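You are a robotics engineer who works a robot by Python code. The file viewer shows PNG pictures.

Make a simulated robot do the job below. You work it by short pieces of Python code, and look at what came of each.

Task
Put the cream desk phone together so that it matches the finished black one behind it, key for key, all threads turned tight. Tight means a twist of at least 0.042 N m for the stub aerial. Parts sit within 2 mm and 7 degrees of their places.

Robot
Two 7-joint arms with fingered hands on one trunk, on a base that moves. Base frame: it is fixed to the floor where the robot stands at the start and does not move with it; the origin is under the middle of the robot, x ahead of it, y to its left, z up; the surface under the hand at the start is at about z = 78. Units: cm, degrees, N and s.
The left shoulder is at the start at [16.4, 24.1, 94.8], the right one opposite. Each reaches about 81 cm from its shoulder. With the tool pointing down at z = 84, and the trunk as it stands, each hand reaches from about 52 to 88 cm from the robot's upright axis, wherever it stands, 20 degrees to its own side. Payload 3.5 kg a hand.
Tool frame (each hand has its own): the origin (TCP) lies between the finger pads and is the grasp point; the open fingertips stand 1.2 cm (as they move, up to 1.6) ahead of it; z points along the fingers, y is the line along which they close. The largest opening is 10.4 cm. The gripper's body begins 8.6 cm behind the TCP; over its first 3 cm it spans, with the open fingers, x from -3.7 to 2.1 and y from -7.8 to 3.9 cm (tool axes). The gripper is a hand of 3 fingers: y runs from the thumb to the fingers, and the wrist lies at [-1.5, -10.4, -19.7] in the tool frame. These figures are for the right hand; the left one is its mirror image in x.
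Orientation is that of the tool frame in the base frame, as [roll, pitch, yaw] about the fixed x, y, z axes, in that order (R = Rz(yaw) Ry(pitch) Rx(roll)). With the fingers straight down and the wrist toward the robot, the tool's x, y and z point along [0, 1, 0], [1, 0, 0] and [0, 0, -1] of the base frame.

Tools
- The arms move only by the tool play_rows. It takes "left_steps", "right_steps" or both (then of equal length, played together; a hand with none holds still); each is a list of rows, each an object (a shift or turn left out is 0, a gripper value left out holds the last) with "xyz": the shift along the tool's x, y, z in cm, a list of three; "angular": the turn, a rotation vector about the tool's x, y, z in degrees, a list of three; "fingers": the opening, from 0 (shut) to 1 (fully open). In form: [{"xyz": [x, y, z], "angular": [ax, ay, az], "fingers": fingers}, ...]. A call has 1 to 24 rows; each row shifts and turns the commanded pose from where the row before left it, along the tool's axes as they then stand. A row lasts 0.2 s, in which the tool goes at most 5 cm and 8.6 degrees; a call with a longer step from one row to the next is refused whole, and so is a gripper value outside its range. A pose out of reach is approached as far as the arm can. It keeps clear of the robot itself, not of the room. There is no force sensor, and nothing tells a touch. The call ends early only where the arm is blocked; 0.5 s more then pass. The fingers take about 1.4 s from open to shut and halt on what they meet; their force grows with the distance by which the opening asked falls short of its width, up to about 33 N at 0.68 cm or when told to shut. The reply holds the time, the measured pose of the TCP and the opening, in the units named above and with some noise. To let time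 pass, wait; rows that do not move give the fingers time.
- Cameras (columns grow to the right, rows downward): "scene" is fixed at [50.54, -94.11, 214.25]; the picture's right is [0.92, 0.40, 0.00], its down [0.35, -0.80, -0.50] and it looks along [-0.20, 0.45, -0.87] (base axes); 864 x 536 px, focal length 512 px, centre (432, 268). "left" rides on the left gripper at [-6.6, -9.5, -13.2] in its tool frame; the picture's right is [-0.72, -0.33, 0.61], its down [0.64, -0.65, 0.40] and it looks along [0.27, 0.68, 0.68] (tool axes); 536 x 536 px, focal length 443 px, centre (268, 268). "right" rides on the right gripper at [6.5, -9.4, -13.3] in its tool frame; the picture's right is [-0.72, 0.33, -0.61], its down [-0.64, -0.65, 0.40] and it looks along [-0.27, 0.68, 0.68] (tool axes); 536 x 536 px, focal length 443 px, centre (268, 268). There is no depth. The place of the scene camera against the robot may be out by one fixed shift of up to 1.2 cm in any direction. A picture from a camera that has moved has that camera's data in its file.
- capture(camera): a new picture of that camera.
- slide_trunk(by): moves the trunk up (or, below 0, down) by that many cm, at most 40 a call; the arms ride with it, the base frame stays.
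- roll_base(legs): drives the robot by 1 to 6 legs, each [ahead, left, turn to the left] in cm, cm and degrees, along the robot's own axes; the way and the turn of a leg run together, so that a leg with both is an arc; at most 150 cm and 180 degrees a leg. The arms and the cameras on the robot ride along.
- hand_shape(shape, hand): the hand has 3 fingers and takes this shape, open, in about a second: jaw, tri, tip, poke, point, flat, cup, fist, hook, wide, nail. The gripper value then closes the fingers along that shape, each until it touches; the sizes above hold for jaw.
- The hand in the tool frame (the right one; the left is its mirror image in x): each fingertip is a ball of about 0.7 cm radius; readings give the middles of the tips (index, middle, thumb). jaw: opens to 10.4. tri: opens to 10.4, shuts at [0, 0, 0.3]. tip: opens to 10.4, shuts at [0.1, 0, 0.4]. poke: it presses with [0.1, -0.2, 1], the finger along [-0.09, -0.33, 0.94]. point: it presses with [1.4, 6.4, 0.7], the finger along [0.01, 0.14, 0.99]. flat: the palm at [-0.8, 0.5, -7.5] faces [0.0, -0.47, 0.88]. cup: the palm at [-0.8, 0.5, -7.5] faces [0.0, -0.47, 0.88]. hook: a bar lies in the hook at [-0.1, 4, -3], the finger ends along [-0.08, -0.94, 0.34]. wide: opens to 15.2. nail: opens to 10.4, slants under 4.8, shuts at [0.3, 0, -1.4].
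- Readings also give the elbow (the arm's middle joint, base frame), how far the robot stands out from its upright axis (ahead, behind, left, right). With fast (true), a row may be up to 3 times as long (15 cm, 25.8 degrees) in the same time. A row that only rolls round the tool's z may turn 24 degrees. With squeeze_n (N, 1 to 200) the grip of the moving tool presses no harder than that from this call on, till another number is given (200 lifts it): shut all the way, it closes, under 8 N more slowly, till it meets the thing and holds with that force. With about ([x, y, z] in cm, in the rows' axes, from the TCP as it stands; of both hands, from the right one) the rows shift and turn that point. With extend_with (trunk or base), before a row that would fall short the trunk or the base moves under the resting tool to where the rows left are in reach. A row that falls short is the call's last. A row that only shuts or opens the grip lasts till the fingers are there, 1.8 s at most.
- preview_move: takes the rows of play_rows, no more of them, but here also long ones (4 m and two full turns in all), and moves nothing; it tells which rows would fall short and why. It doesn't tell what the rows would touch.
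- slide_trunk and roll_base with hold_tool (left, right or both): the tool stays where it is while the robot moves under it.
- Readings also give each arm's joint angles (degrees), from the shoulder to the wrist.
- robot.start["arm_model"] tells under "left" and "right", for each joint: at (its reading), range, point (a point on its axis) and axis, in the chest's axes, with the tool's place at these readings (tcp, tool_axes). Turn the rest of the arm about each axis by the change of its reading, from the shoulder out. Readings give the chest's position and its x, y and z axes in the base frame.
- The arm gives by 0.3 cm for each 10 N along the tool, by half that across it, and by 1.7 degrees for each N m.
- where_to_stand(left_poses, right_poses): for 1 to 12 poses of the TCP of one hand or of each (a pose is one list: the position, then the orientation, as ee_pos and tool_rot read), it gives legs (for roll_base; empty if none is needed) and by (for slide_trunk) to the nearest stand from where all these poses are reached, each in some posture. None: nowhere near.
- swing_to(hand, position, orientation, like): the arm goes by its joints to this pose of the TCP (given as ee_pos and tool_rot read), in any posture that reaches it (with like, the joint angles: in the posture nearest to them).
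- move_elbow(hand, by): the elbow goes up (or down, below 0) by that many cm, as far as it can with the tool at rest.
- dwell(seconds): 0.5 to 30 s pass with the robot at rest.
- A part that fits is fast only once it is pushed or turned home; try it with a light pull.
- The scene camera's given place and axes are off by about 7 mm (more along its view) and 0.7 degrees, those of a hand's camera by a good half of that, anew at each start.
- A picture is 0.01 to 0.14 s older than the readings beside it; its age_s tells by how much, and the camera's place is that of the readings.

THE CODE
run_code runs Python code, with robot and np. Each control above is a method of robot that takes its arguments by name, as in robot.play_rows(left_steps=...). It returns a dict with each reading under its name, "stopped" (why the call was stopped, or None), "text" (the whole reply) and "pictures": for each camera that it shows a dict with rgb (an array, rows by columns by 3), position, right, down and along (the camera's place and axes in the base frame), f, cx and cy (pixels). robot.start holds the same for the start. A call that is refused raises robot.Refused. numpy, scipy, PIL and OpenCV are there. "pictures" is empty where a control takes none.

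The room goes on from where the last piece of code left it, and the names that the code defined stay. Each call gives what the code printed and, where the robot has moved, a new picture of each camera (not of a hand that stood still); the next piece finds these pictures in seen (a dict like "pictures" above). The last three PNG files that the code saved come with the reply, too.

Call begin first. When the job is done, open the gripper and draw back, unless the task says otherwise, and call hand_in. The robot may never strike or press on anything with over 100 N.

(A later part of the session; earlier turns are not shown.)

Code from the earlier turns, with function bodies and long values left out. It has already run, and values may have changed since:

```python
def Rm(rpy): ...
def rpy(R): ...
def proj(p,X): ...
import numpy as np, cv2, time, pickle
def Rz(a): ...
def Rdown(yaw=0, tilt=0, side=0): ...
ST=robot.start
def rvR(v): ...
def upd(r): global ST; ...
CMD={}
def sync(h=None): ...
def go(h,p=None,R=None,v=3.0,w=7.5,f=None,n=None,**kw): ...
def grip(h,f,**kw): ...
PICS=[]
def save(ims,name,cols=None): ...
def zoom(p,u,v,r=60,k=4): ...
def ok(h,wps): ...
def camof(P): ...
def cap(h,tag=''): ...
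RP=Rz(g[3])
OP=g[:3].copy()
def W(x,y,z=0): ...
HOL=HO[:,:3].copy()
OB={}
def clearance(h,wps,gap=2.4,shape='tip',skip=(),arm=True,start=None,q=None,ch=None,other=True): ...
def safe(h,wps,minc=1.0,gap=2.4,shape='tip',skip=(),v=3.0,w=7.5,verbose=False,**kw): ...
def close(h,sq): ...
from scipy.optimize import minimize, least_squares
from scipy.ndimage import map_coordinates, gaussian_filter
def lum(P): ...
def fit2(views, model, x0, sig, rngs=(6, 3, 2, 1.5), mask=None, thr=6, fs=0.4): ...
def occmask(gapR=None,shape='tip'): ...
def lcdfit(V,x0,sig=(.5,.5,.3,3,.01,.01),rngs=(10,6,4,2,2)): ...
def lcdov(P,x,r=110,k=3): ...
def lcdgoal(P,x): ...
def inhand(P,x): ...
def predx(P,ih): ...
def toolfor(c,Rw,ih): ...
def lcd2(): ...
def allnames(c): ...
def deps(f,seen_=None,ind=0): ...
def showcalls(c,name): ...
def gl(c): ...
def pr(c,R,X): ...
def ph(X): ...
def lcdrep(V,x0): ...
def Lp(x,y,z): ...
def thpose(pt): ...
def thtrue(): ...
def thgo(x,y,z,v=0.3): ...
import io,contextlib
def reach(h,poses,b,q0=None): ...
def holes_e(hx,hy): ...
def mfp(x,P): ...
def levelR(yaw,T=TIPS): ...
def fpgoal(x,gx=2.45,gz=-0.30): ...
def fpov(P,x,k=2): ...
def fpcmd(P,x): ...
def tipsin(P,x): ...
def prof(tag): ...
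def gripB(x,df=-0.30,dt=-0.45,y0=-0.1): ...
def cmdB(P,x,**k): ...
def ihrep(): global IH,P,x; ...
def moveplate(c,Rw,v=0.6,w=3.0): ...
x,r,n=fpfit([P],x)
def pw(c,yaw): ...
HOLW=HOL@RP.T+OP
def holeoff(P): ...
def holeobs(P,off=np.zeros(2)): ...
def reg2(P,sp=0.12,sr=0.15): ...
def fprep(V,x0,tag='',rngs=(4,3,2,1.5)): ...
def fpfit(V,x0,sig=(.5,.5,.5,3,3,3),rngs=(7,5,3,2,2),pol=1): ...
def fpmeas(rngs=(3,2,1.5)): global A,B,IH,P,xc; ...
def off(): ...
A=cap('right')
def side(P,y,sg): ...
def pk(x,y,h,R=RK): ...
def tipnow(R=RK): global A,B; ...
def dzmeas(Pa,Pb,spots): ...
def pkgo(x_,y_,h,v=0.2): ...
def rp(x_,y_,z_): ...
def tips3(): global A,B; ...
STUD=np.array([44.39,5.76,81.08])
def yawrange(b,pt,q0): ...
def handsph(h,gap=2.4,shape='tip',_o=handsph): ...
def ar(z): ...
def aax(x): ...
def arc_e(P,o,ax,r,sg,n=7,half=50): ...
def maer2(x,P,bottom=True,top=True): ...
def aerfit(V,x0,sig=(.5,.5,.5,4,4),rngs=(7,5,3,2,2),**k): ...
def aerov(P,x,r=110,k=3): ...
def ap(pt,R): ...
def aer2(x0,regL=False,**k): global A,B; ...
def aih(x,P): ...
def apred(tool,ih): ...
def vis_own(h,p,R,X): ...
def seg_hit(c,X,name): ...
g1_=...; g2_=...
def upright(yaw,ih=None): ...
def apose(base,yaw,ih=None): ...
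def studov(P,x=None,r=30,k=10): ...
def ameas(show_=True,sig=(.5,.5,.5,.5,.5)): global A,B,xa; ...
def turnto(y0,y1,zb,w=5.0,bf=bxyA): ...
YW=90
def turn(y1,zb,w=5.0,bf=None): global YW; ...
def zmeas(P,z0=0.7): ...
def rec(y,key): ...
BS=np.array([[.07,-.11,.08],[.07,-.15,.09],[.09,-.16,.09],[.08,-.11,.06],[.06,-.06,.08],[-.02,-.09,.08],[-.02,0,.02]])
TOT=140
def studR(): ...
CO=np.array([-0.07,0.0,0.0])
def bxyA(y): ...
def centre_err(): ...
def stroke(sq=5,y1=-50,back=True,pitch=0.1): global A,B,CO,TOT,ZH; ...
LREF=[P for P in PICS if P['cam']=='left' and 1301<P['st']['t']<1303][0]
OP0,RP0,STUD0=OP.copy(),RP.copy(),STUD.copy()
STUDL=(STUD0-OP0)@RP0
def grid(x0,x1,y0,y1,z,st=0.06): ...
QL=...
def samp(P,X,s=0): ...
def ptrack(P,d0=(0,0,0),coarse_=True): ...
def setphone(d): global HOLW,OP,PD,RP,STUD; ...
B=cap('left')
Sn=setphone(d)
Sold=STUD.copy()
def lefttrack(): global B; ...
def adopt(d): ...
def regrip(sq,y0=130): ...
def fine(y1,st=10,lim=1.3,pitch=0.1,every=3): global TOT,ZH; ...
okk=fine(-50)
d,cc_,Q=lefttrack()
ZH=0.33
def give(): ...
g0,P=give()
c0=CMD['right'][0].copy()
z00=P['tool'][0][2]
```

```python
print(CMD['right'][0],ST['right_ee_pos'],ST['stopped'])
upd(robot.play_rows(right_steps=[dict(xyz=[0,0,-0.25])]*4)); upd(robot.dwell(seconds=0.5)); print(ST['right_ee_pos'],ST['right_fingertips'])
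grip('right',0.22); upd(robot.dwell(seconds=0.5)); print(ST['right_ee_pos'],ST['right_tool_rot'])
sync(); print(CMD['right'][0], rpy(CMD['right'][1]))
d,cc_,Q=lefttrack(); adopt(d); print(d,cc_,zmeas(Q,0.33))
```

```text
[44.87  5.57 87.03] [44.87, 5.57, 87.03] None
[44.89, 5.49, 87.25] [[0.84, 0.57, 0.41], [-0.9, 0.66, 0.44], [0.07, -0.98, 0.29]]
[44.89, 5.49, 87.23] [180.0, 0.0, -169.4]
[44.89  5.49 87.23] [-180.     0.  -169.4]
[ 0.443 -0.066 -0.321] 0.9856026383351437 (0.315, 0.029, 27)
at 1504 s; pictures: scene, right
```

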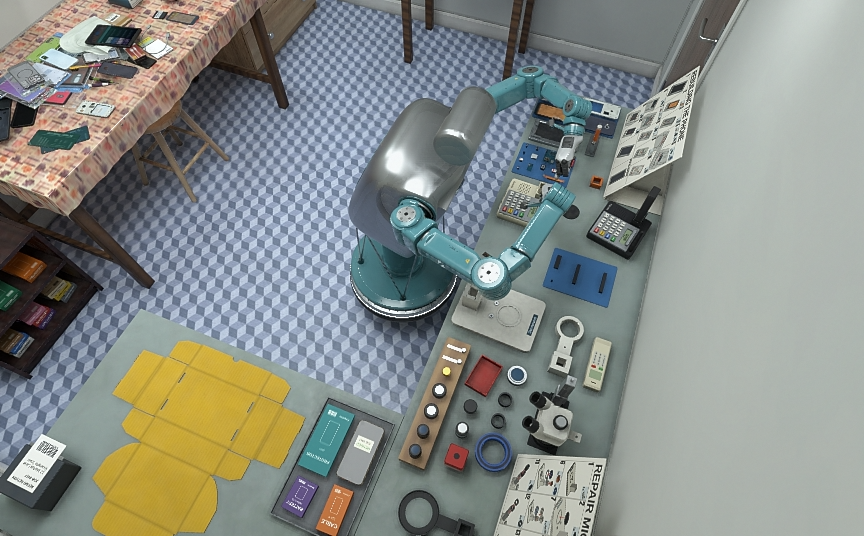

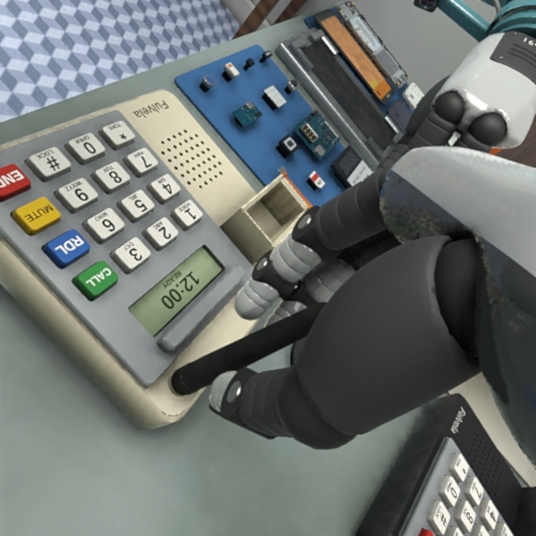

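```python
CO=BS[5].copy(); YW=100; ZH=0.32
regrip(8,y0=110); okk=fine(50,st=10,lim=1.5,pitch=0.0,every=1)
grip('right',0.22); upd(robot.dwell(seconds=0.5)); d,cc_,Q=lefttrack(); adopt(d); print(d,cc_,zmeas(Q,0.32)); save([studov(Q)],'a.png')
```

```text
centre [ 0.04 -0.23] [0.06 0.02]
closed [[0.88, 0.58, 0.37], [-0.81, 0.99, 0.41], [-0.05, -0.88, 0.31]]
yaw 100 tot 1590 phone [ 0.44 -0.08 -0.32] z (0.328, 0.025, 27) tips [[0.88, 0.58, 0.37], [-0.81, 0.99, 0.41], [-0.05, -0.88, 0.31]]
yaw 90 tot 1600 phone [ 0.44 -0.07 -0.32] z (0.323, 0.021, 27) tips [[0.95, 0.63, 0.46], [-0.87, 0.86, 0.39], [-0.05, -0.88, 0.31]]
yaw 80 tot 1610 phone [ 0.46 -0.06 -0.31] z (0.314, 0.03, 27) tips [[0.83, 0.43, 0.44], [-0.87, 0.86, 0.39], [-0.08, -0.8, 0.26]]
yaw 70 tot 1620 phone [ 0.45 -0.06 -0.21] z (0.319, 0.027, 27) tips [[0.87, 0.51, 0.45], [-0.84, 1.04, 0.42], [-0.08, -0.8, 0.26]]
yaw 60 tot 1630 phone [ 0.46 -0.07 -0.2 ] z (0.313, 0.031, 27) tips [[0.75, 0.49, 0.31], [-0.9, 0.99, 0.32], [-0.11, -0.79, 0.29]]
yaw 50 tot 1640 phone [ 0.51 -0.01 -0.01] z (0.31, 0.035, 27) tips [[0.87, 0.39, 0.29], [-0.9, 0.99, 0.32], [-0.15, -0.69, 0.36]]
[ 0.502 -0.076  0.113] 0.9865236955961124 (0.321, 0.028, 27)
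at 1515 s; pictures: scene, right, a.png
```

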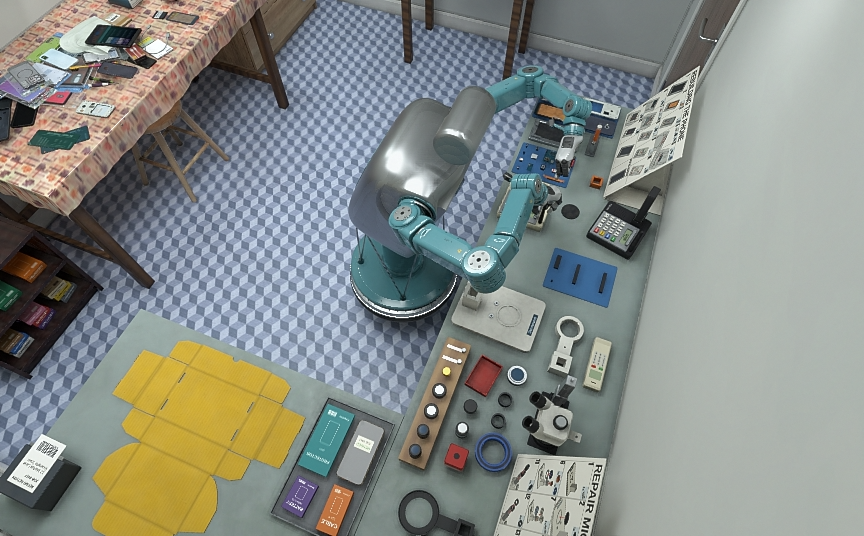

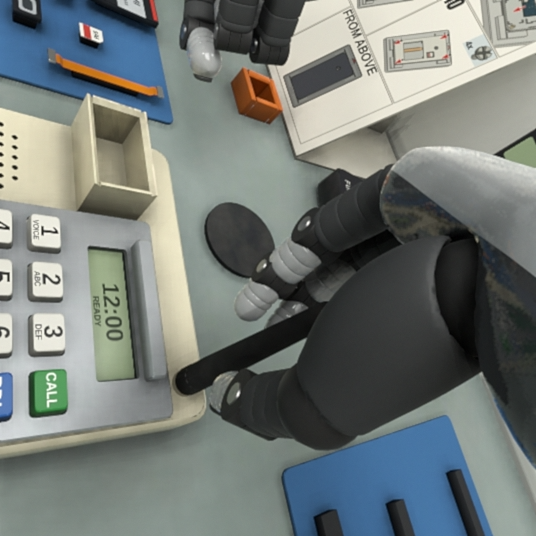

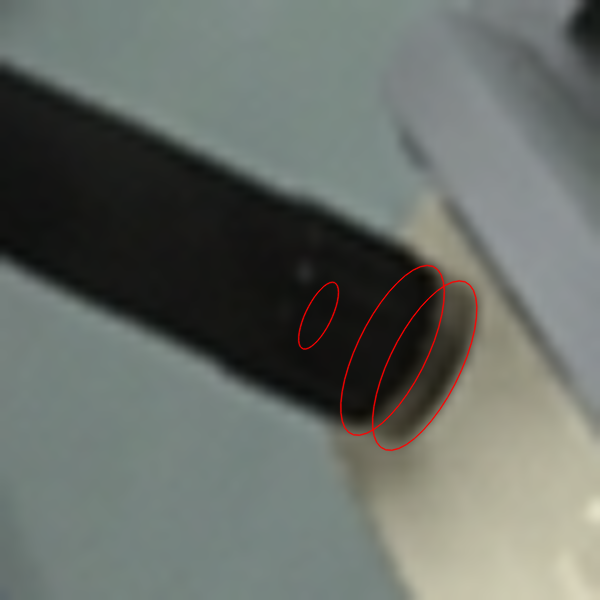

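```python
LP=[P for P in PICS if P['cam']=='left' and P['st']['t']>1463]
print(len(LP))
def knurl(P,d,nz=30,na=90):
    Q=dict(P)
    for k in('position','right','down','along'): Q[k]=LREF[k]
    Rn=Rz(d[2])@RP0; S=OP0+RP0@[4,2,0]+[d[0],d[1],0]-Rn@[4,2,0]+Rn@STUDL
    v=np.array(Q['position'])-S; a0=np.arctan2(v[1],v[0]); a=a0+np.radians(np.linspace(-75,75,na)); z=np.linspace(1.7,0.45,nz)
    Aa,Z=np.meshgrid(a,z); X=S+np.stack([0.65*np.cos(Aa),0.65*np.sin(Aa),Z],-1); uv=proj(Q,X)
    return map_coordinates(P['rgb'].astype(np.float32).mean(2),[uv[...,1]-.5,uv[...,0]-.5],order=3)
d=np.array([0.37,0,0.28]); KN=[]
for P in LP:
    d,cc_,Q=ptrack(P,d,coarse_=False); KN.append((P,d.copy(),knurl(P,d)))
ims=[]
for P,d,k in KN:
    im=np.clip((k-10)*9,0,255).astype(np.uint8); im=cv2.cvtColor(cv2.resize(im,None,fx=2.6,fy=3.5,interpolation=cv2.INTER_CUBIC),cv2.COLOR_GRAY2RGB)
    yw=np.degrees(np.arctan2(*(Rm(P['st']['right_tool_rot'])[:2,1][::-1]))); cv2.putText(im,'%d y%d g%.1f'%(P['st']['t'],yw,P['st']['right_finger_gap']),(2,100),0,0.45,(255,255,0),1); ims.append(im)
save(ims,'a.png',6)
```

```text
33
at 1515 s; pictures: a.png
```

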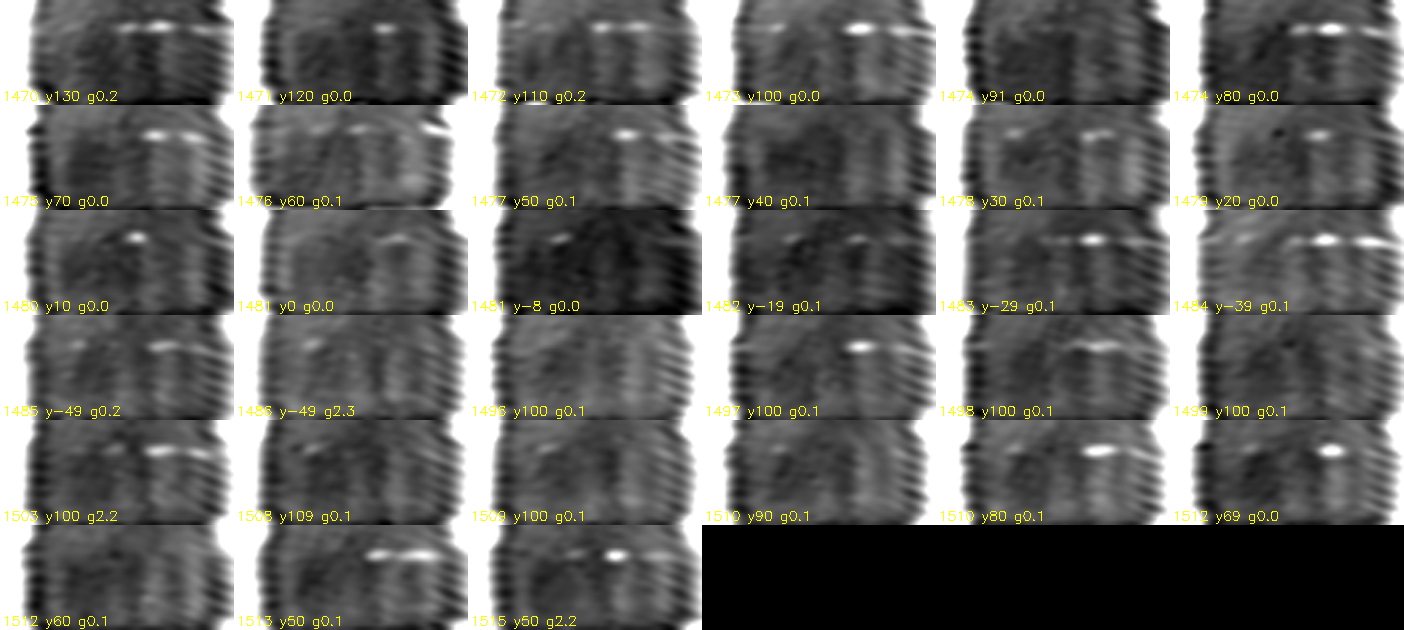

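```python
def phase(k):
    s=k[14:27].mean(0)[38:80]; a=np.linspace(-75,75,90)[38:80]; s=s-np.polyval(np.polyfit(a,s,2),a); w=np.hanning(len(a))
    out=[]
    for N_ in(14,16,18): c=(w*s*np.exp(-1j*np.radians(a)*N_)).sum(); out.append((round(float(-np.degrees(np.angle(c))/N_),1),round(float(abs(c)),1)))
    return out
for P,d,k in KN: print(round(P['st']['t']),round(np.degrees(np.arctan2(*(Rm(P['st']['right_tool_rot'])[:2,1][::-1])))),phase(k))
n0=len(PICS)
regrip(13,y0=110); okk=fine(50,st=6,lim=1.2,pitch=0.0,every=2)
grip('right',0.22); upd(robot.dwell(seconds=0.5)); d,cc_,Q=lefttrack(); adopt(d); print(d,cc_,zmeas(Q,0.32))
d=KN[-1][1]
for P in [P for P in PICS[n0:] if P['cam']=='left']:
    d,cc_,Q=ptrack(P,d,coarse_=False); print(round(P['st']['t']),round(np.degrees(np.arctan2(*(Rm(P['st']['right_tool_rot'])[:2,1][::-1])))),d.round(2),phase(knurl(P,d)))
```

```text
1471 131 [(8.1, 17.2), (10.2, 13.7), (-8.1, 9.6)]
1472 121 [(-1.8, 17.2), (1.6, 13.5), (4.2, 8.6)]
1472 111 [(-12.6, 20.0), (-7.8, 16.3), (-4.2, 10.9)]
1473 101 [(5.7, 22.6), (8.0, 18.8), (9.9, 13.5)]
1474 91 [(-4.0, 19.4), (-0.8, 15.2), (1.5, 9.9)]
1475 81 [(10.2, 19.3), (-10.6, 15.0), (-6.7, 9.6)]
1476 71 [(2.2, 17.4), (5.0, 15.3), (7.0, 11.2)]
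1476 61 [(12.8, 18.2), (-8.1, 15.5), (-4.7, 10.7)]
1477 50 [(4.2, 22.2), (6.7, 18.9), (8.8, 14.4)]
1478 41 [(-1.3, 20.2), (1.9, 16.4), (4.5, 11.1)]
1478 31 [(-1.2, 23.0), (1.9, 19.0), (4.2, 13.1)]
1479 21 [(-3.1, 19.8), (0.1, 16.2), (2.5, 11.0)]
1480 11 [(-3.3, 17.1), (0.2, 13.9), (2.7, 9.3)]
1481 1 [(-7.1, 18.5), (-3.3, 15.6), (-0.5, 10.7)]
1482 -9 [(-11.6, 16.0), (-6.9, 12.9), (-3.4, 8.5)]
1482 -19 [(9.6, 16.0), (-10.9, 13.5), (-6.8, 10.2)]
1483 -29 [(6.5, 17.8), (8.6, 14.5), (-9.7, 9.7)]
1484 -39 [(6.2, 19.0), (8.4, 15.7), (-9.8, 10.5)]
1485 -49 [(5.4, 19.6), (7.6, 16.9), (9.4, 12.3)]
1487 -50 [(3.7, 21.1), (6.1, 20.3), (7.9, 16.9)]
1496 100 [(4.4, 18.2), (7.0, 15.3), (9.2, 11.1)]
1498 101 [(5.7, 15.4), (7.9, 13.0), (9.8, 9.4)]
1498 101 [(4.6, 17.7), (7.0, 14.3), (9.0, 9.8)]
1500 101 [(6.0, 18.0), (8.1, 15.4), (10.0, 11.5)]
1504 101 [(4.4, 18.9), (6.6, 16.7), (8.4, 12.8)]
1508 110 [(3.9, 20.9), (6.3, 18.3), (8.2, 13.8)]
1509 100 [(4.0, 20.5), (6.4, 17.9), (8.3, 13.7)]
1510 90 [(3.8, 21.3), (6.1, 18.6), (8.0, 14.5)]
1511 80 [(4.9, 21.6), (7.3, 18.7), (9.1, 14.0)]
1512 70 [(5.6, 23.4), (7.9, 19.8), (9.8, 14.6)]
1513 60 [(-2.0, 23.3), (1.4, 19.3), (3.9, 13.0)]
1514 50 [(-0.5, 18.6), (2.6, 15.8), (4.9, 11.2)]
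1515 50 [(-1.4, 20.7), (1.7, 17.8), (4.2, 13.0)]
centre [0.17 0.04] [ 0.03 -0.04]
closed [[0.89, 0.32, 0.37], [-0.87, 0.86, 0.5], [-0.06, -0.71, 0.31]]
yaw 98 tot 1652 phone [ 0.48 -0.12  0.22] z (0.338, 0.001, 27) tips [[0.92, 0.07, 0.4], [-0.86, 0.67, 0.46], [-0.03, -0.63, 0.2]]
yaw 86 tot 1664 phone [ 0.5  -0.04  0.18] z (0.317, 0.024, 27) tips [[0.92, 0.07, 0.4], [-0.78, 0.8, 0.42], [-0.03, -0.63, 0.2]]
yaw 74 tot 1676 phone [ 0.51 -0.02  0.19] z (0.316, 0.024, 27) tips [[0.91, -0.04, 0.23], [-0.85, 0.9, 0.37], [-0.04, -0.71, 0.24]]
yaw 62 tot 1688 phone [ 0.51 -0.03  0.19] z (0.315, 0.025, 27) tips [[0.86, -0.08, 0.23], [-0.78, 0.97, 0.43], [-0.21, -0.64, 0.2]]
yaw 50 tot 1700 phone [ 0.6  -0.01  0.75] z (0.309, 0.032, 27) tips [[0.81, -0.23, 0.17], [-1.07, 0.71, 0.41], [-0.33, -0.59, 0.15]]
[0.823 0.208 3.683] 0.9863726404807025 (0.321, 0.017, 27)
1521 110 [ 0.5  -0.07  0.12] [(-0.7, 20.7), (2.2, 17.3), (4.5, 12.0)]
1522 104 [ 0.53 -0.06  0.16] [(-0.8, 20.1), (2.3, 18.0), (4.7, 13.7)]
1523 98 [ 0.48 -0.12  0.22] [(-3.6, 20.4), (-0.3, 18.7), (2.3, 14.2)]
1524 92 [ 0.51 -0.05  0.21] [(-1.5, 21.8), (1.6, 19.7), (4.1, 15.0)]
1524 86 [ 0.5  -0.04  0.18] [(-1.9, 22.4), (1.3, 20.0), (3.8, 15.1)]
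1525 80 [ 0.5  -0.05  0.18] [(-1.8, 21.0), (1.2, 18.2), (3.4, 13.5)]
1526 74 [ 0.51 -0.02  0.19] [(-0.5, 19.3), (2.5, 17.0), (5.0, 12.6)]
1526 68 [0.52 0.01 0.2 ] [(0.5, 20.1), (3.4, 17.5), (5.7, 13.0)]
1527 62 [ 0.51 -0.03  0.19] [(-1.0, 22.6), (2.2, 20.0), (4.7, 14.8)]
1528 56 [ 0.56 -0.03  0.56] [(-0.4, 20.5), (2.7, 17.5), (5.2, 12.7)]
1529 50 [ 0.6  -0.01  0.75] [(-0.6, 23.6), (2.6, 20.6), (5.0, 15.1)]
1531 50 [0.82 0.21 3.68] [(1.0, 21.3), (3.9, 17.8), (6.3, 12.2)]
at 1531 s; pictures: scene
```

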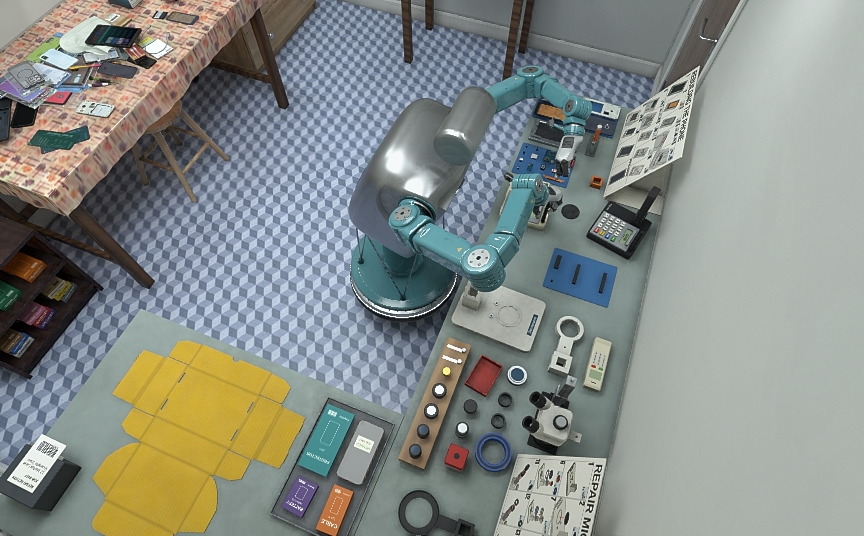

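```python
def hp(P):
    L=P['rgb'].astype(np.float32).mean(2); L=np.log(L+8); return gaussian_filter(L,1.0)-gaussian_filter(L,4.0)
def relpose(P1,P2):
    c,R=camof(P1); c=np.array(c);R=np.array(R); I1,I2=hp(P1),hp(P2); gy,gx=np.gradient(I1); m=np.hypot(gx,gy)>0.008
    m[:8]=m[-8:]=False;m[:,:8]=m[:,-8:]=False
    hm=np.zeros((536,536),np.uint8); cv2.fillPoly(hm,[np.array([(150,350),(225,265),(290,190),(385,130),(536,130),(536,520),(480,440),(400,470),(300,480),(190,445),(150,410)])],1); m&=hm==0
    v,u=np.nonzero(m); dr=np.c_[(u+.5-268)/443,(v+.5-268)/443,np.ones(len(u))]@R.T
    t=np.where(dr[:,2]<-0.05,(78.3-c[2])/np.minimum(dr[:,2],-1e-3),200); tw=np.where(dr[:,0]>0.05,(80.7-c[0])/np.maximum(dr[:,0],1e-3),200); t=np.minimum(t,tw); X=c+t[:,None]*dr
    Xp=ph(c+((81.5-c[2])/np.minimum(dr[:,2],-1e-3))[:,None]*dr); Xq=ph(X); inph=lambda Z:(Z[:,0]>-6.5)&(Z[:,0]<11.5)&(Z[:,1]>-7)&(Z[:,1]<13)
    k=~inph(Xp)&~inph(Xq)&(X[:,0]>29)&(t<120); X=X[k];u=u[k];v=v[k]; tp=P1['tool'][0]
    def uv(a): dR=rvR(np.radians(a[3:])); return pr(tp+dR@(c-tp)+a[:3],dR@R,X)
    a=np.zeros(6); i1=I1[v,u]; G=np.c_[gx[v,u],gy[v,u]]; J=np.stack([((uv(np.eye(6)[j]*0.01)-uv(np.zeros(6)))*G).sum(1)/0.01 for j in range(6)],1)
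    for it in range(12):
        q=uv(a); r=map_coordinates(I2,[q[:,1]-.5,q[:,0]-.5],order=3)-i1; s=1.48*np.median(np.abs(r)); w=1/(1+(r/(2*s))**2)
        a-=np.linalg.solve(J.T@(J*w[:,None]),J.T@(w*r))
    return a,len(X)
def capn(n=1): upd(robot.dwell(seconds=0.6)); return cap('right')
ZH=0.32; turn(60,ZH); e=centre_err(); CO[:2]+=0.9*e; turn(60,ZH); print(e,centre_err())
P1=capn(); P2=capn(); a,n=relpose(P1,P2); print('idle',a.round(3),n)
close('right',5); P3=capn(); print('closed',relpose(P2,P3)[0].round(3))
grip('right',0.22); P4=capn(); print('opened',relpose(P3,P4)[0].round(3))
d,cc_,Q=lefttrack(); adopt(d); print(d,phase(knurl(B,d)))
```

```text
[0.718 0.652] [0.111 0.089]
idle [ 0.    -0.    -0.    -0.004 -0.001  0.   ] 45360
  close [(1.4, 0.06, 1.8), (1.9, 0.09, 1.68)]
closed [ 0.003 -0.015  0.008 -0.006 -0.022  0.004]
opened [-0.005  0.019 -0.005  0.01   0.023  0.004]
[0.837 0.205 3.589] [(0.8, 19.3), (3.6, 16.7), (5.7, 12.3)]
at 1539 s; pictures: scene, right
```

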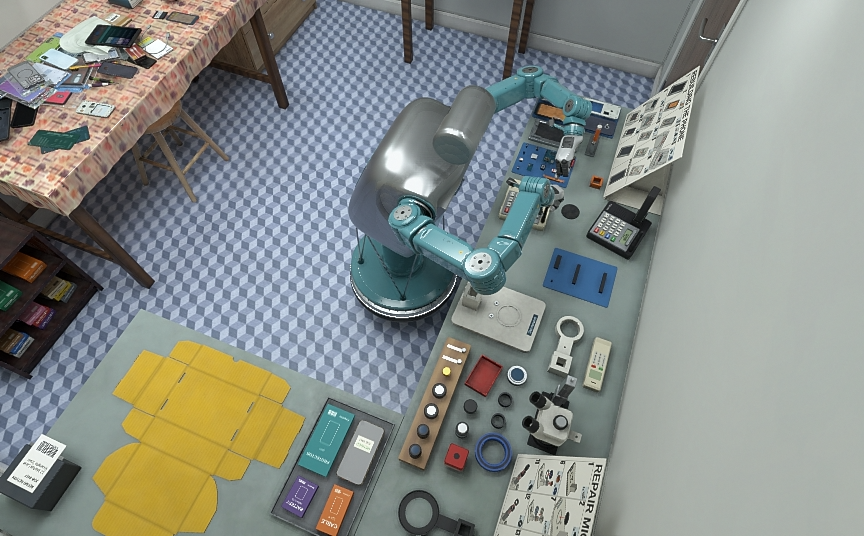

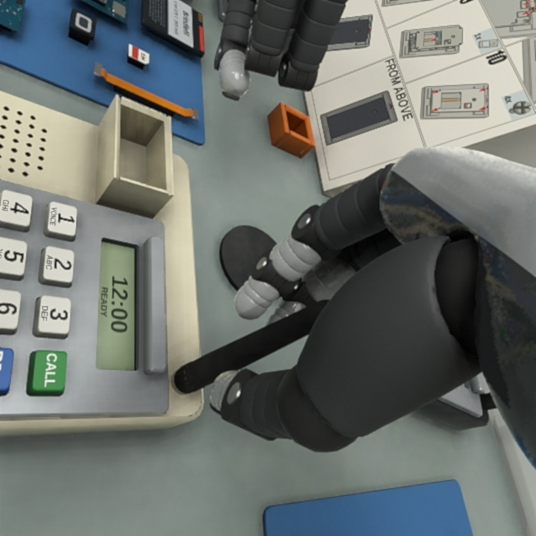

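```python
def recentre(y0):
    turn(y0,ZH,w=8)
    for k in range(3):
        e=centre_err()
        if np.abs(e).max()<0.07: break
        CO[:2]+=0.8*e; turn(y0,ZH)
    return e
def twist(y0,y1,sq=None,f=None,lim=1.5):
    global TOT
    e=recentre(y0); d0=lefttrack()[0]; adopt(d0); p0=phase(knurl(B,d0))[0][0]
    if f is None:
        with contextlib.redirect_stdout(io.StringIO()): close('right',sq)
    else: grip('right',f,squeeze_n=200); upd(robot.dwell(seconds=0.5))
    print('e',e.round(2),'closed',ST['right_fingertips'])
    while YW>y1:
        turn(YW-10,ZH,w=5); TOT+=10; d,cc_,Q=lefttrack(); print('  yaw',YW,'phone',(d-d0).round(2),'rib %.1f'%((phase(knurl(B,d))[0][0]-p0+12.85)%25.7-12.85),ST['right_fingertips'])
        if abs(d[2]-d0[2])>lim: print('PHONE TURNS'); break
    Pa=capn(); grip('right',0.22); Pb=capn(); a,n=relpose(Pa,Pb); d,cc_,Q=lefttrack(); adopt(d)
    print('release',a.round(3),'-> twist %.3f N m'%(-a[5]/1.7),'phone',(d-d0).round(2),'rib %.1f'%((phase(knurl(B,d))[0][0]-p0+12.85)%25.7-12.85))
twist(120,40,sq=6)
```

```text
e [0.04 0.02] closed [[0.96, 0.43, 0.43], [-0.85, 0.94, 0.38], [0.02, -0.84, 0.3]]
  yaw 110 phone [0.01 0.01 0.03] rib -0.1 [[0.96, 0.43, 0.43], [-0.77, 0.98, 0.39], [-0.06, -0.85, 0.32]]
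  yaw 100 phone [0.02 0.02 0.01] rib -0.5 [[0.86, 0.4, 0.43], [-0.89, 1.05, 0.48], [-0.06, -0.85, 0.32]]
  yaw 90 phone [0.01 0.   0.01] rib -0.3 [[0.73, 0.36, 0.3], [-0.89, 1.05, 0.48], [-0.06, -0.85, 0.32]]
  yaw 80 phone [0.02 0.01 0.04] rib -0.5 [[0.73, 0.36, 0.3], [-0.82, 0.96, 0.49], [0.1, -0.76, 0.35]]
  yaw 70 phone [0.03 0.04 0.03] rib 0.5 [[0.81, 0.28, 0.3], [-0.82, 0.96, 0.49], [-0.17, -0.75, 0.26]]
  yaw 60 phone [0.04 0.04 0.05] rib -0.6 [[0.81, 0.09, 0.36], [-0.83, 1.11, 0.53], [-0.17, -0.83, 0.33]]
  yaw 50 phone [0.03 0.02 0.07] rib -0.1 [[0.81, 0.09, 0.36], [-0.83, 1.11, 0.53], [-0.1, -0.82, 0.22]]
  yaw 40 phone [0.05 0.   0.13] rib 0.2 [[0.81, 0.09, 0.36], [-0.83, 1.11, 0.53], [0.17, -0.63, 0.19]]
release [ 0.121 -0.025 -0.007 -0.033  0.003 -0.1  ] -> twist 0.059 N m phone [ 0.11 -0.07  0.83] rib -3.6
at 1554 s; pictures: scene, right
```

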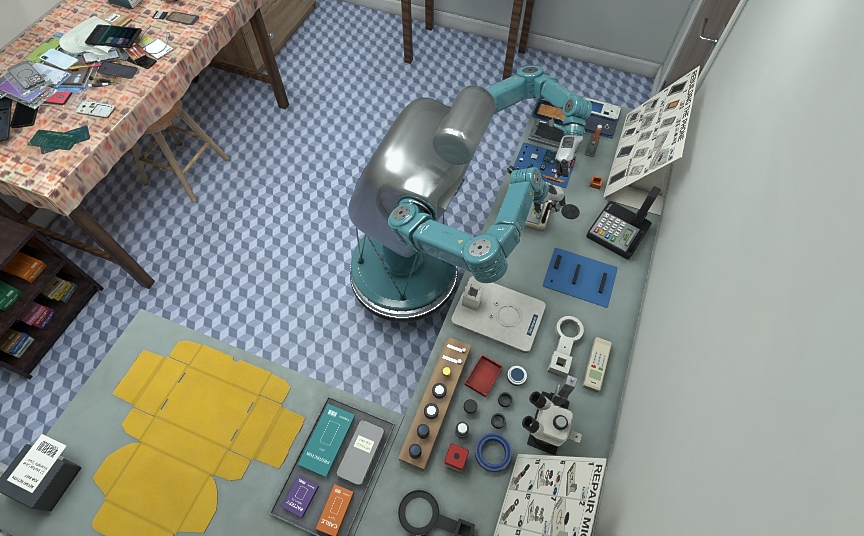

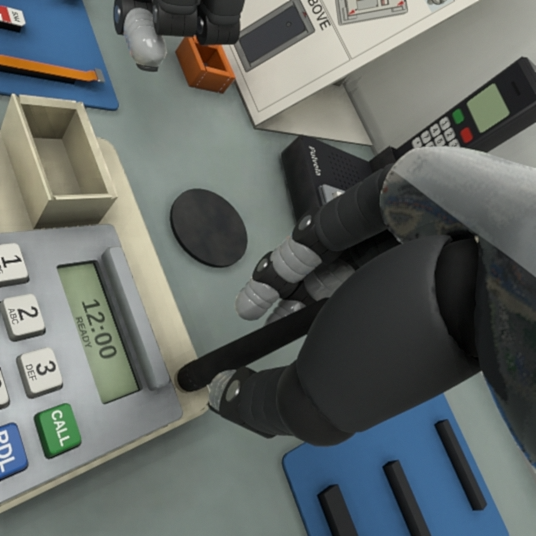

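```python
RPs=[P for P in PICS[-6:] if P['cam']=='right']; Pa,Pb=RPs[-2],RPs[-1]
def torque(Pa,Pb):
    a,n=relpose(Pa,Pb); x,r,n=aerfit([Pa],np.r_[STUD[:2],STUD[2]+ZH,0,0],sig=(.5,.5,.003,.003,.003),rngs=(6,4,3,2),top=False)
    rr=x[:2]-Pa['tool'][0][:2]; F=-a[:2]/0.015; T=-a[5]/1.7-(rr[0]*F[1]-rr[1]*F[0])/100
    return 'give %s r %s F %s twist %.3f'%(a.round(3),rr.round(2),F.round(1),T)
print(torque(Pa,Pb))
save([cv2.resize(P['rgb'][260:440,150:330],None,fx=4,fy=4,interpolation=cv2.INTER_CUBIC) for P in(Pa,Pb)],'a.png',2)
```

```text
give [ 0.121 -0.025 -0.007 -0.033  0.003 -0.1  ] r [0.29 0.06] F [-8.1  1.7] twist 0.050
at 1554 s; pictures: a.png
```

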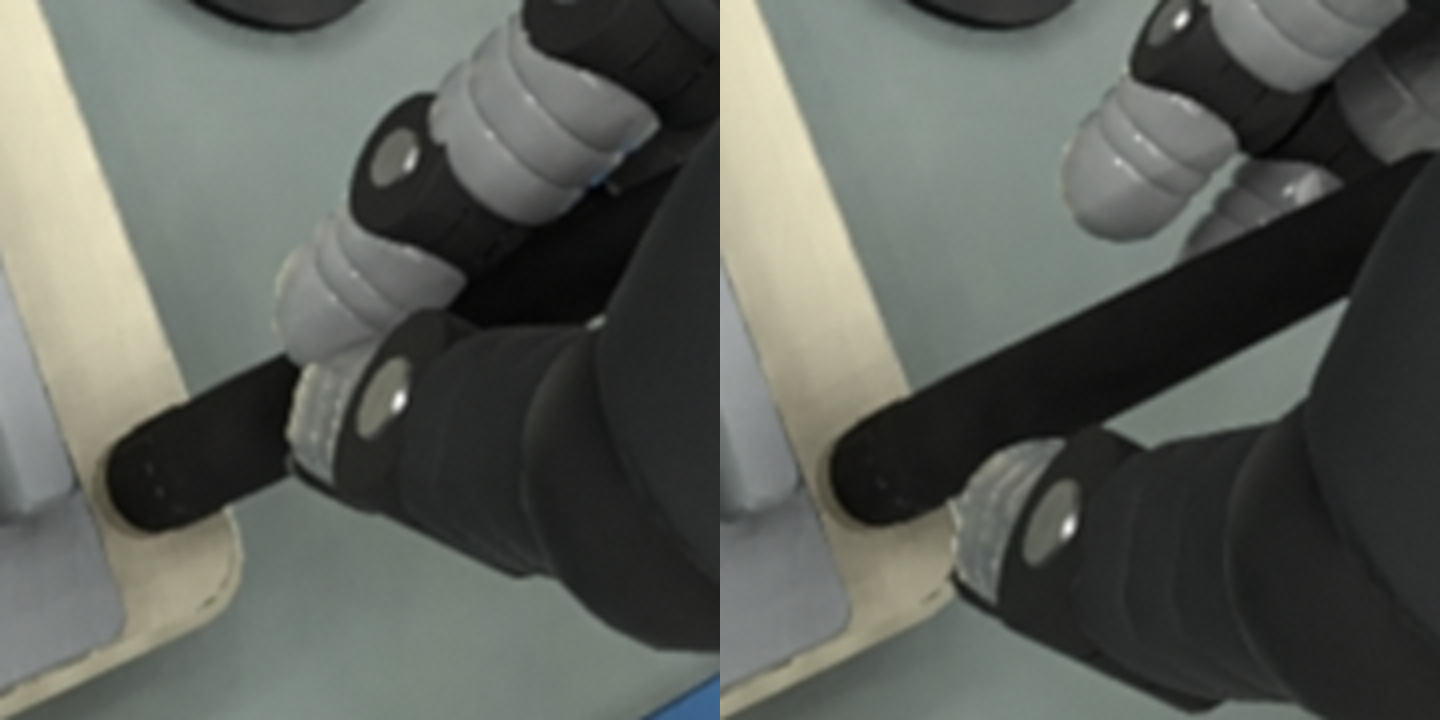

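```python
go('right',CMD['right'][0]+[0,0,6.5],v=0.8); sync()
OB['aer']=(STUD+[0,0,5.1],np.array([0.6,0.6,5.1]),np.eye(3))
upd(robot.hand_shape(shape='tip',hand='right')); grip('right',0.28)
PT=np.array([0.03,-0.03,0.33]); HG=3.0; CB=np.zeros(3)
def lp(yaw,back=0,up=0):
    R=Rdown(yaw,0,45); l=np.array([np.cos(np.radians(yaw-90)),np.sin(np.radians(yaw-90)),0]); return STUD+[0,0,HG+up]+back*l-R@PT+CB,R
print(clearance('right',[lp(y) for y in(60,40,20,0)],start=lp(60),gap=2.8),ok('right',[lp(60,6,9),lp(60,3,1),lp(60),lp(30),lp(0)])[0])
safe('right',[(CMD['right'][0]+[2,-4,0.5],Rdown(55,0,15)),lp(60,5,5),lp(60,2.5,0.3)],gap=2.8,verbose=True,minc=0.7)
def pinerr():
    global A
    upd(robot.dwell(seconds=0.5)); A=cap('right'); d,cc_,Q=lefttrack(); setphone(d); STUD[:]=W(*STUDL)
    x,r,n=fit2([A],lambda x,P:maer2(x,P,top=False),np.r_[STUD[:2],STUD[2]+ZH,0,0],(.5,.5,.003,.003,.003),rngs=(8,6,4,2),mask=occmask(shape='tip'),thr=8)
    g_=A['tool'][0]+A['tool'][1]@PT; print('aerial',(x[:2]-STUD[:2]).round(2),'rms %.2f n %d'%(r,n),'aerial-pin',(x[:2]-g_[:2]).round(2),'h %.2f'%(g_[2]-STUD[2])); return x[:2]-g_[:2],x
e,x=pinerr(); print((lp(60)[0]-CMD['right'][0]).round(2))
save([aerov(A,x,r=140,k=2)],'a.png')
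```

```text
[(0.28, 'mblock', 41), (0.47, 'aer', 0), (0.93, 'ridge', 0), (1.73, 'fplate', 0)] True
clear [(0.3, 'mblock', 41), (1.63, 'aer', 10), (2.83, 'phone', 0), (3.06, 'fplate', 0)]
Traceback (most recent call last):
  File "code204", line 8, in <module>
    safe('right',[(CMD['right'][0]+[2,-4,0.5],Rdown(55,0,15)),lp(60,5,5),lp(60,2.5,0.3)],gap=2.8,verbose=True,minc=0.7)
    ~~~~^^^^^^^^^^^^^^^^^^^^^^^^^^^^^^^^^^^^^^^^^^^^^^^^^^^^^^^^^^^^^^^^^^^^^^^^^^^^^^^^^^^^^^^^^^^^^^^^^^^^^^^^^^^^^^^
RuntimeError: too close [(0.3, 'mblock', 41), (1.63, 'aer', 10), (2.83, 'phone', 0), (3.06, 'fplate', 0)]
at 1559 s; pictures: scene, right
```

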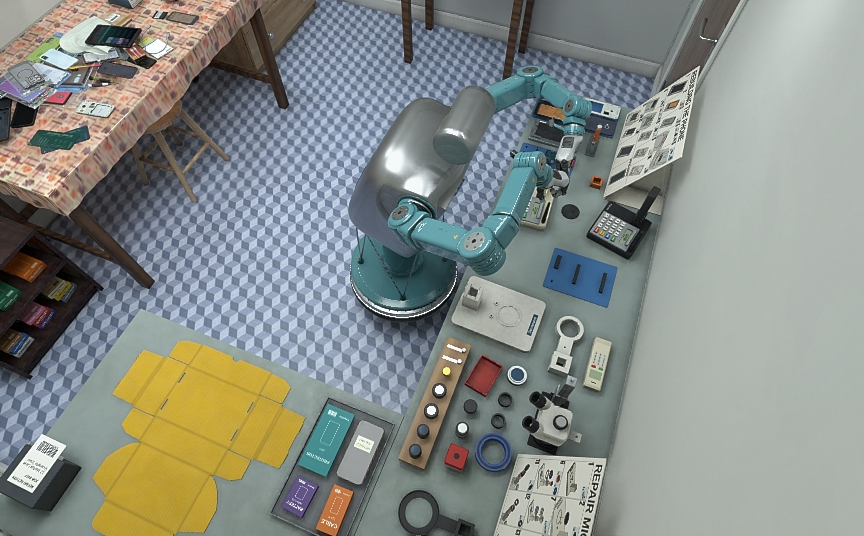

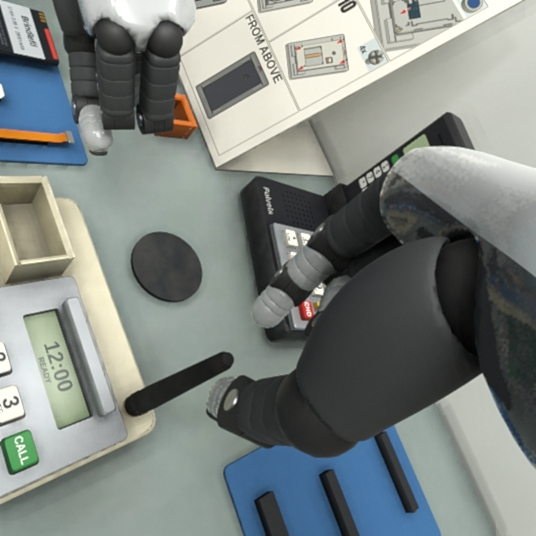

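```python
def lp(yaw,back=0,up=0,side=None):
    sd=SD if side is None else side; R=Rdown(yaw,0,sd); a=np.radians(yaw-90*np.sign(sd)); l=np.array([np.cos(a),np.sin(a),0]); return STUD+[0,0,HG+up]+back*l-R@PT+CB,R
for sd,y0,y1 in((45,20,-30),(45,0,-50),(40,-10,-60),(35,40,-10),(-45,110,60),(-45,90,40),(-40,70,20),(-35,130,80),(-40,50,0)):
    w_=[(CMD['right'][0]+[0,0,1],Rdown((y0+60)/2,0,sd/3)),lp(y0,4,6,sd),lp(y0,2.5,0.3,sd),lp(y0,0,0,sd),lp((y0+y1)/2,0,0,sd),lp(y1,0,0,sd)]
    print(sd,y0,y1,ok('right',w_)[0],clearance('right',w_,gap=2.8,skip=('aer','ridge','fplate','phone')))
print(ST['right_elbow'])
```

```text
45 20 -30 True [(2.67, 'mblock', 41), (2.86, 'keys', 2), (5.34, 'table', 0), (6.86, 'cradle', 0)]
45 0 -50 False [(2.86, 'keys', 2), (4.51, 'mblock', 41), (5.34, 'table', 0), (6.14, 'cradle', 2)]
40 -10 -60 False [(2.93, 'keys', 1), (5.34, 'table', 0), (5.65, 'cradle', 2), (5.93, 'mblock', 41)]
35 40 -10 True [(3.06, 'keys', 1), (3.65, 'mblock', 41), (5.35, 'table', 0), (7.38, 'cradle', 10)]
-45 110 60 True [(2.61, 'keys', 11), (4.15, 'mblock', 41), (4.17, 'cradle', 14), (5.32, 'table', 10)]
-45 90 40 True [(2.95, 'keys', 2), (4.11, 'otherarm', 29), (4.17, 'cradle', 14), (5.32, 'table', 10)]
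-40 70 20 True [(2.56, 'keys', 1), (3.48, 'otherarm', 29), (3.72, 'cradle', 14), (5.32, 'table', 10)]
-35 130 80 True [(1.05, 'mblock', 41), (2.49, 'keys', 10), (4.69, 'cradle', 14), (5.32, 'table', 10)]
-40 50 0 True [(2.48, 'keys', 1), (3.19, 'cradle', 14), (3.25, 'otherarm', 31), (5.32, 'table', 10)]
[36.0, -29.35, 109.92]
at 1559 s; pictures: scene
```

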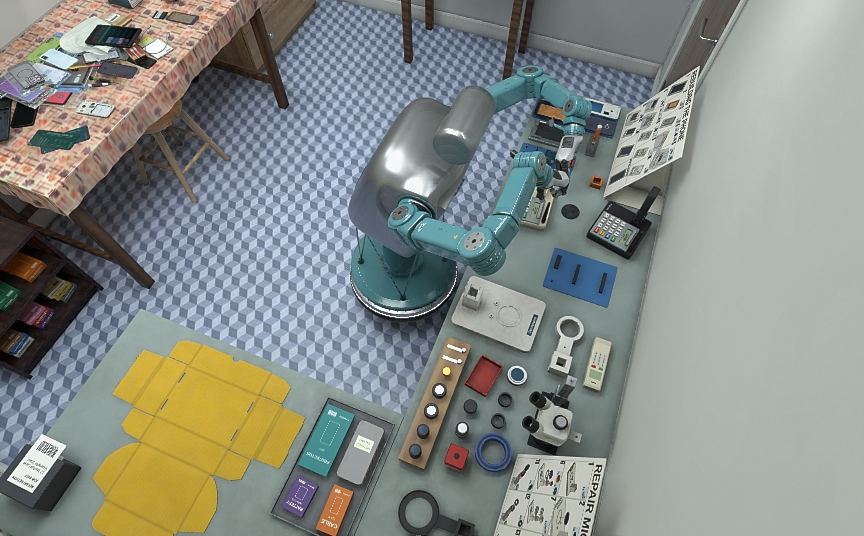

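```python
SD=-50; HG=3.2
OB['aer']=(STUD+[0,0,5.1],np.array([0.5,0.5,5.1]),Rz(10))
w_=[(CMD['right'][0]+[-3,0,1],Rdown(70,0,-20)),lp(100,5,6),lp(100,2.5,0.3),lp(100),lp(78),lp(55)]
print(ok('right',w_)[0],clearance('right',w_,gap=2.8))
safe('right',w_[:3],gap=2.8,verbose=True,minc=1.0)
def pinerr():
    global A
    upd(robot.dwell(seconds=0.5)); A=cap('right'); d,cc_,Q=lefttrack(); 
    if cc_>0.9: setphone(d); STUD[:]=W(*STUDL)
    x,r,n=fit2([A],lambda x,P:maer2(x,P,top=False),np.r_[STUD[:2],STUD[2]+ZH,0,0],(.5,.5,.003,.003,.003),rngs=(8,6,4,2),mask=occmask(shape='tip'),thr=8)
    g_=A['tool'][0]+A['tool'][1]@PT; print('phone',d.round(2),round(cc_,2),'aerial',(x[:2]-STUD[:2]).round(2),'rms %.2f n %d'%(r,n),'aerial-pin',(x[:2]-g_[:2]).round(2),'h %.2f'%(g_[2]-STUD[2])); return x[:2]-g_[:2],x
e,x=pinerr(); print((lp(100)[0]-CMD['right'][0]).round(2))
save([aerov(A,x,r=140,k=2)],'a.png')
```

```text
True [(0.61, 'aer', 0), (1.26, 'ridge', 10), (1.97, 'fplate', 0), (2.43, 'phone', 10)]
clear [(1.48, 'ridge', 10), (1.62, 'aer', 10), (2.21, 'fplate', 10), (2.73, 'phone', 10)]
phone [0.95 0.14 4.46] 0.86 aerial [0.09 0.04] rms 0.51 n 14 aerial-pin [2.51 0.37] h 3.37
[ 2.46  0.43 -0.3 ]
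at 1563 s; pictures: scene, right, a.png
```

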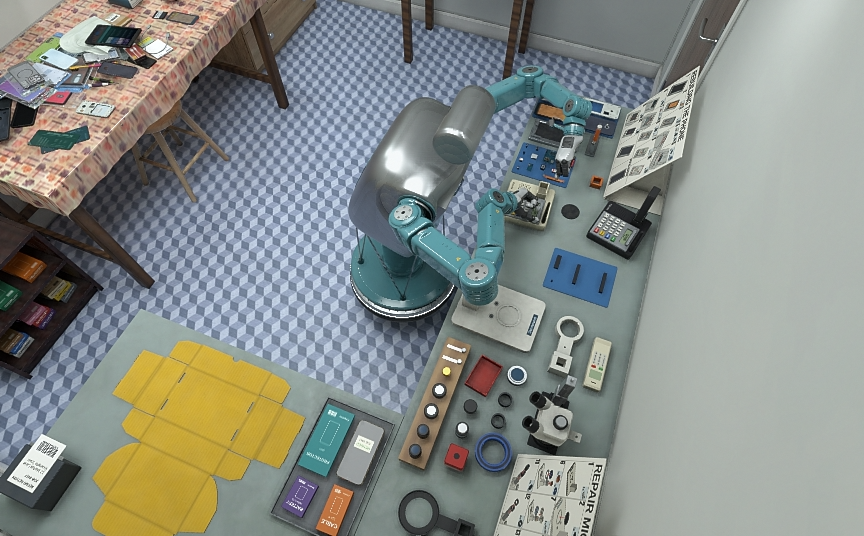

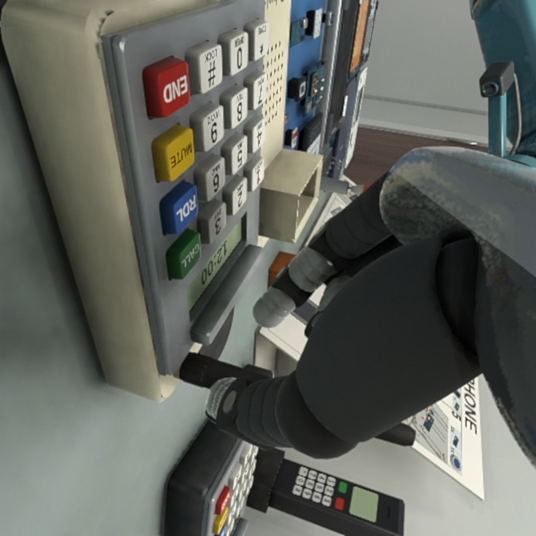

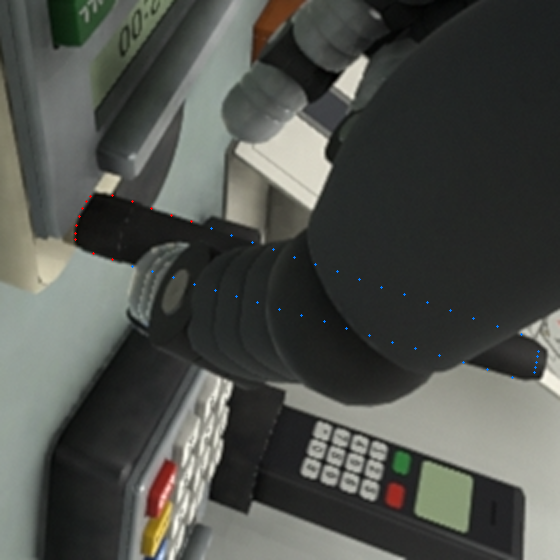

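```python
def lefttrack():
    global B
    B=cap('left'); d,cc_,Q=ptrack(B,PD,coarse_=False); return d,cc_,Q
go('right',*lp(100),v=0.6); e,x=pinerr(); e2=STUD[:2]-(A['tool'][0]+A['tool'][1]@PT)[:2]; print(e2)
em=0.5*(e+e2)
if np.abs(em).max()>0.06:
    CB[:2]+=em; go('right',*lp(100),v=0.3); e,x=pinerr(); print(STUD[:2]-(A['tool'][0]+A['tool'][1]@PT)[:2])
P0=A; d0=lefttrack()[0]; p0=phase(knurl(B,d0))[0][0]
close('right',10); Pc=capn(); print(relpose(P0,Pc)[0].round(3),ST['right_fingertips'],lefttrack()[0]-d0)
u,v=proj(B,STUD+[0,0,3]); save([zoom(B,u,v,70,5),cv2.resize(Pc['rgb'][270:450,150:330],None,fx=4,fy=4,interpolation=cv2.INTER_CUBIC)],'a.png',2)
```

```text
phone [0.95 0.14 4.47] 0.92 aerial [-0.05 -0.07] rms 0.28 n 23 aerial-pin [-0.06 -0.17] h 3.25
[-0.009 -0.098]
phone [0.95 0.14 4.47] 0.92 aerial [0.08 0.07] rms 0.43 n 22 aerial-pin [0.15 0.12] h 3.24
[0.069 0.055]
  close [(2.1, 0.54, 2.17), (2.6, 0.64, 2.2), (3.1, 0.64, 2.2)]
[-0.034  0.11   0.073  0.103 -0.005  0.121] [[0.2, 0.98, 0.35], [-0.85, -0.24, -5.91], [-0.01, -1.22, 0.29]] [ 0.013 -0.003 -0.003]
at 1570 s; pictures: scene, right, a.png
```

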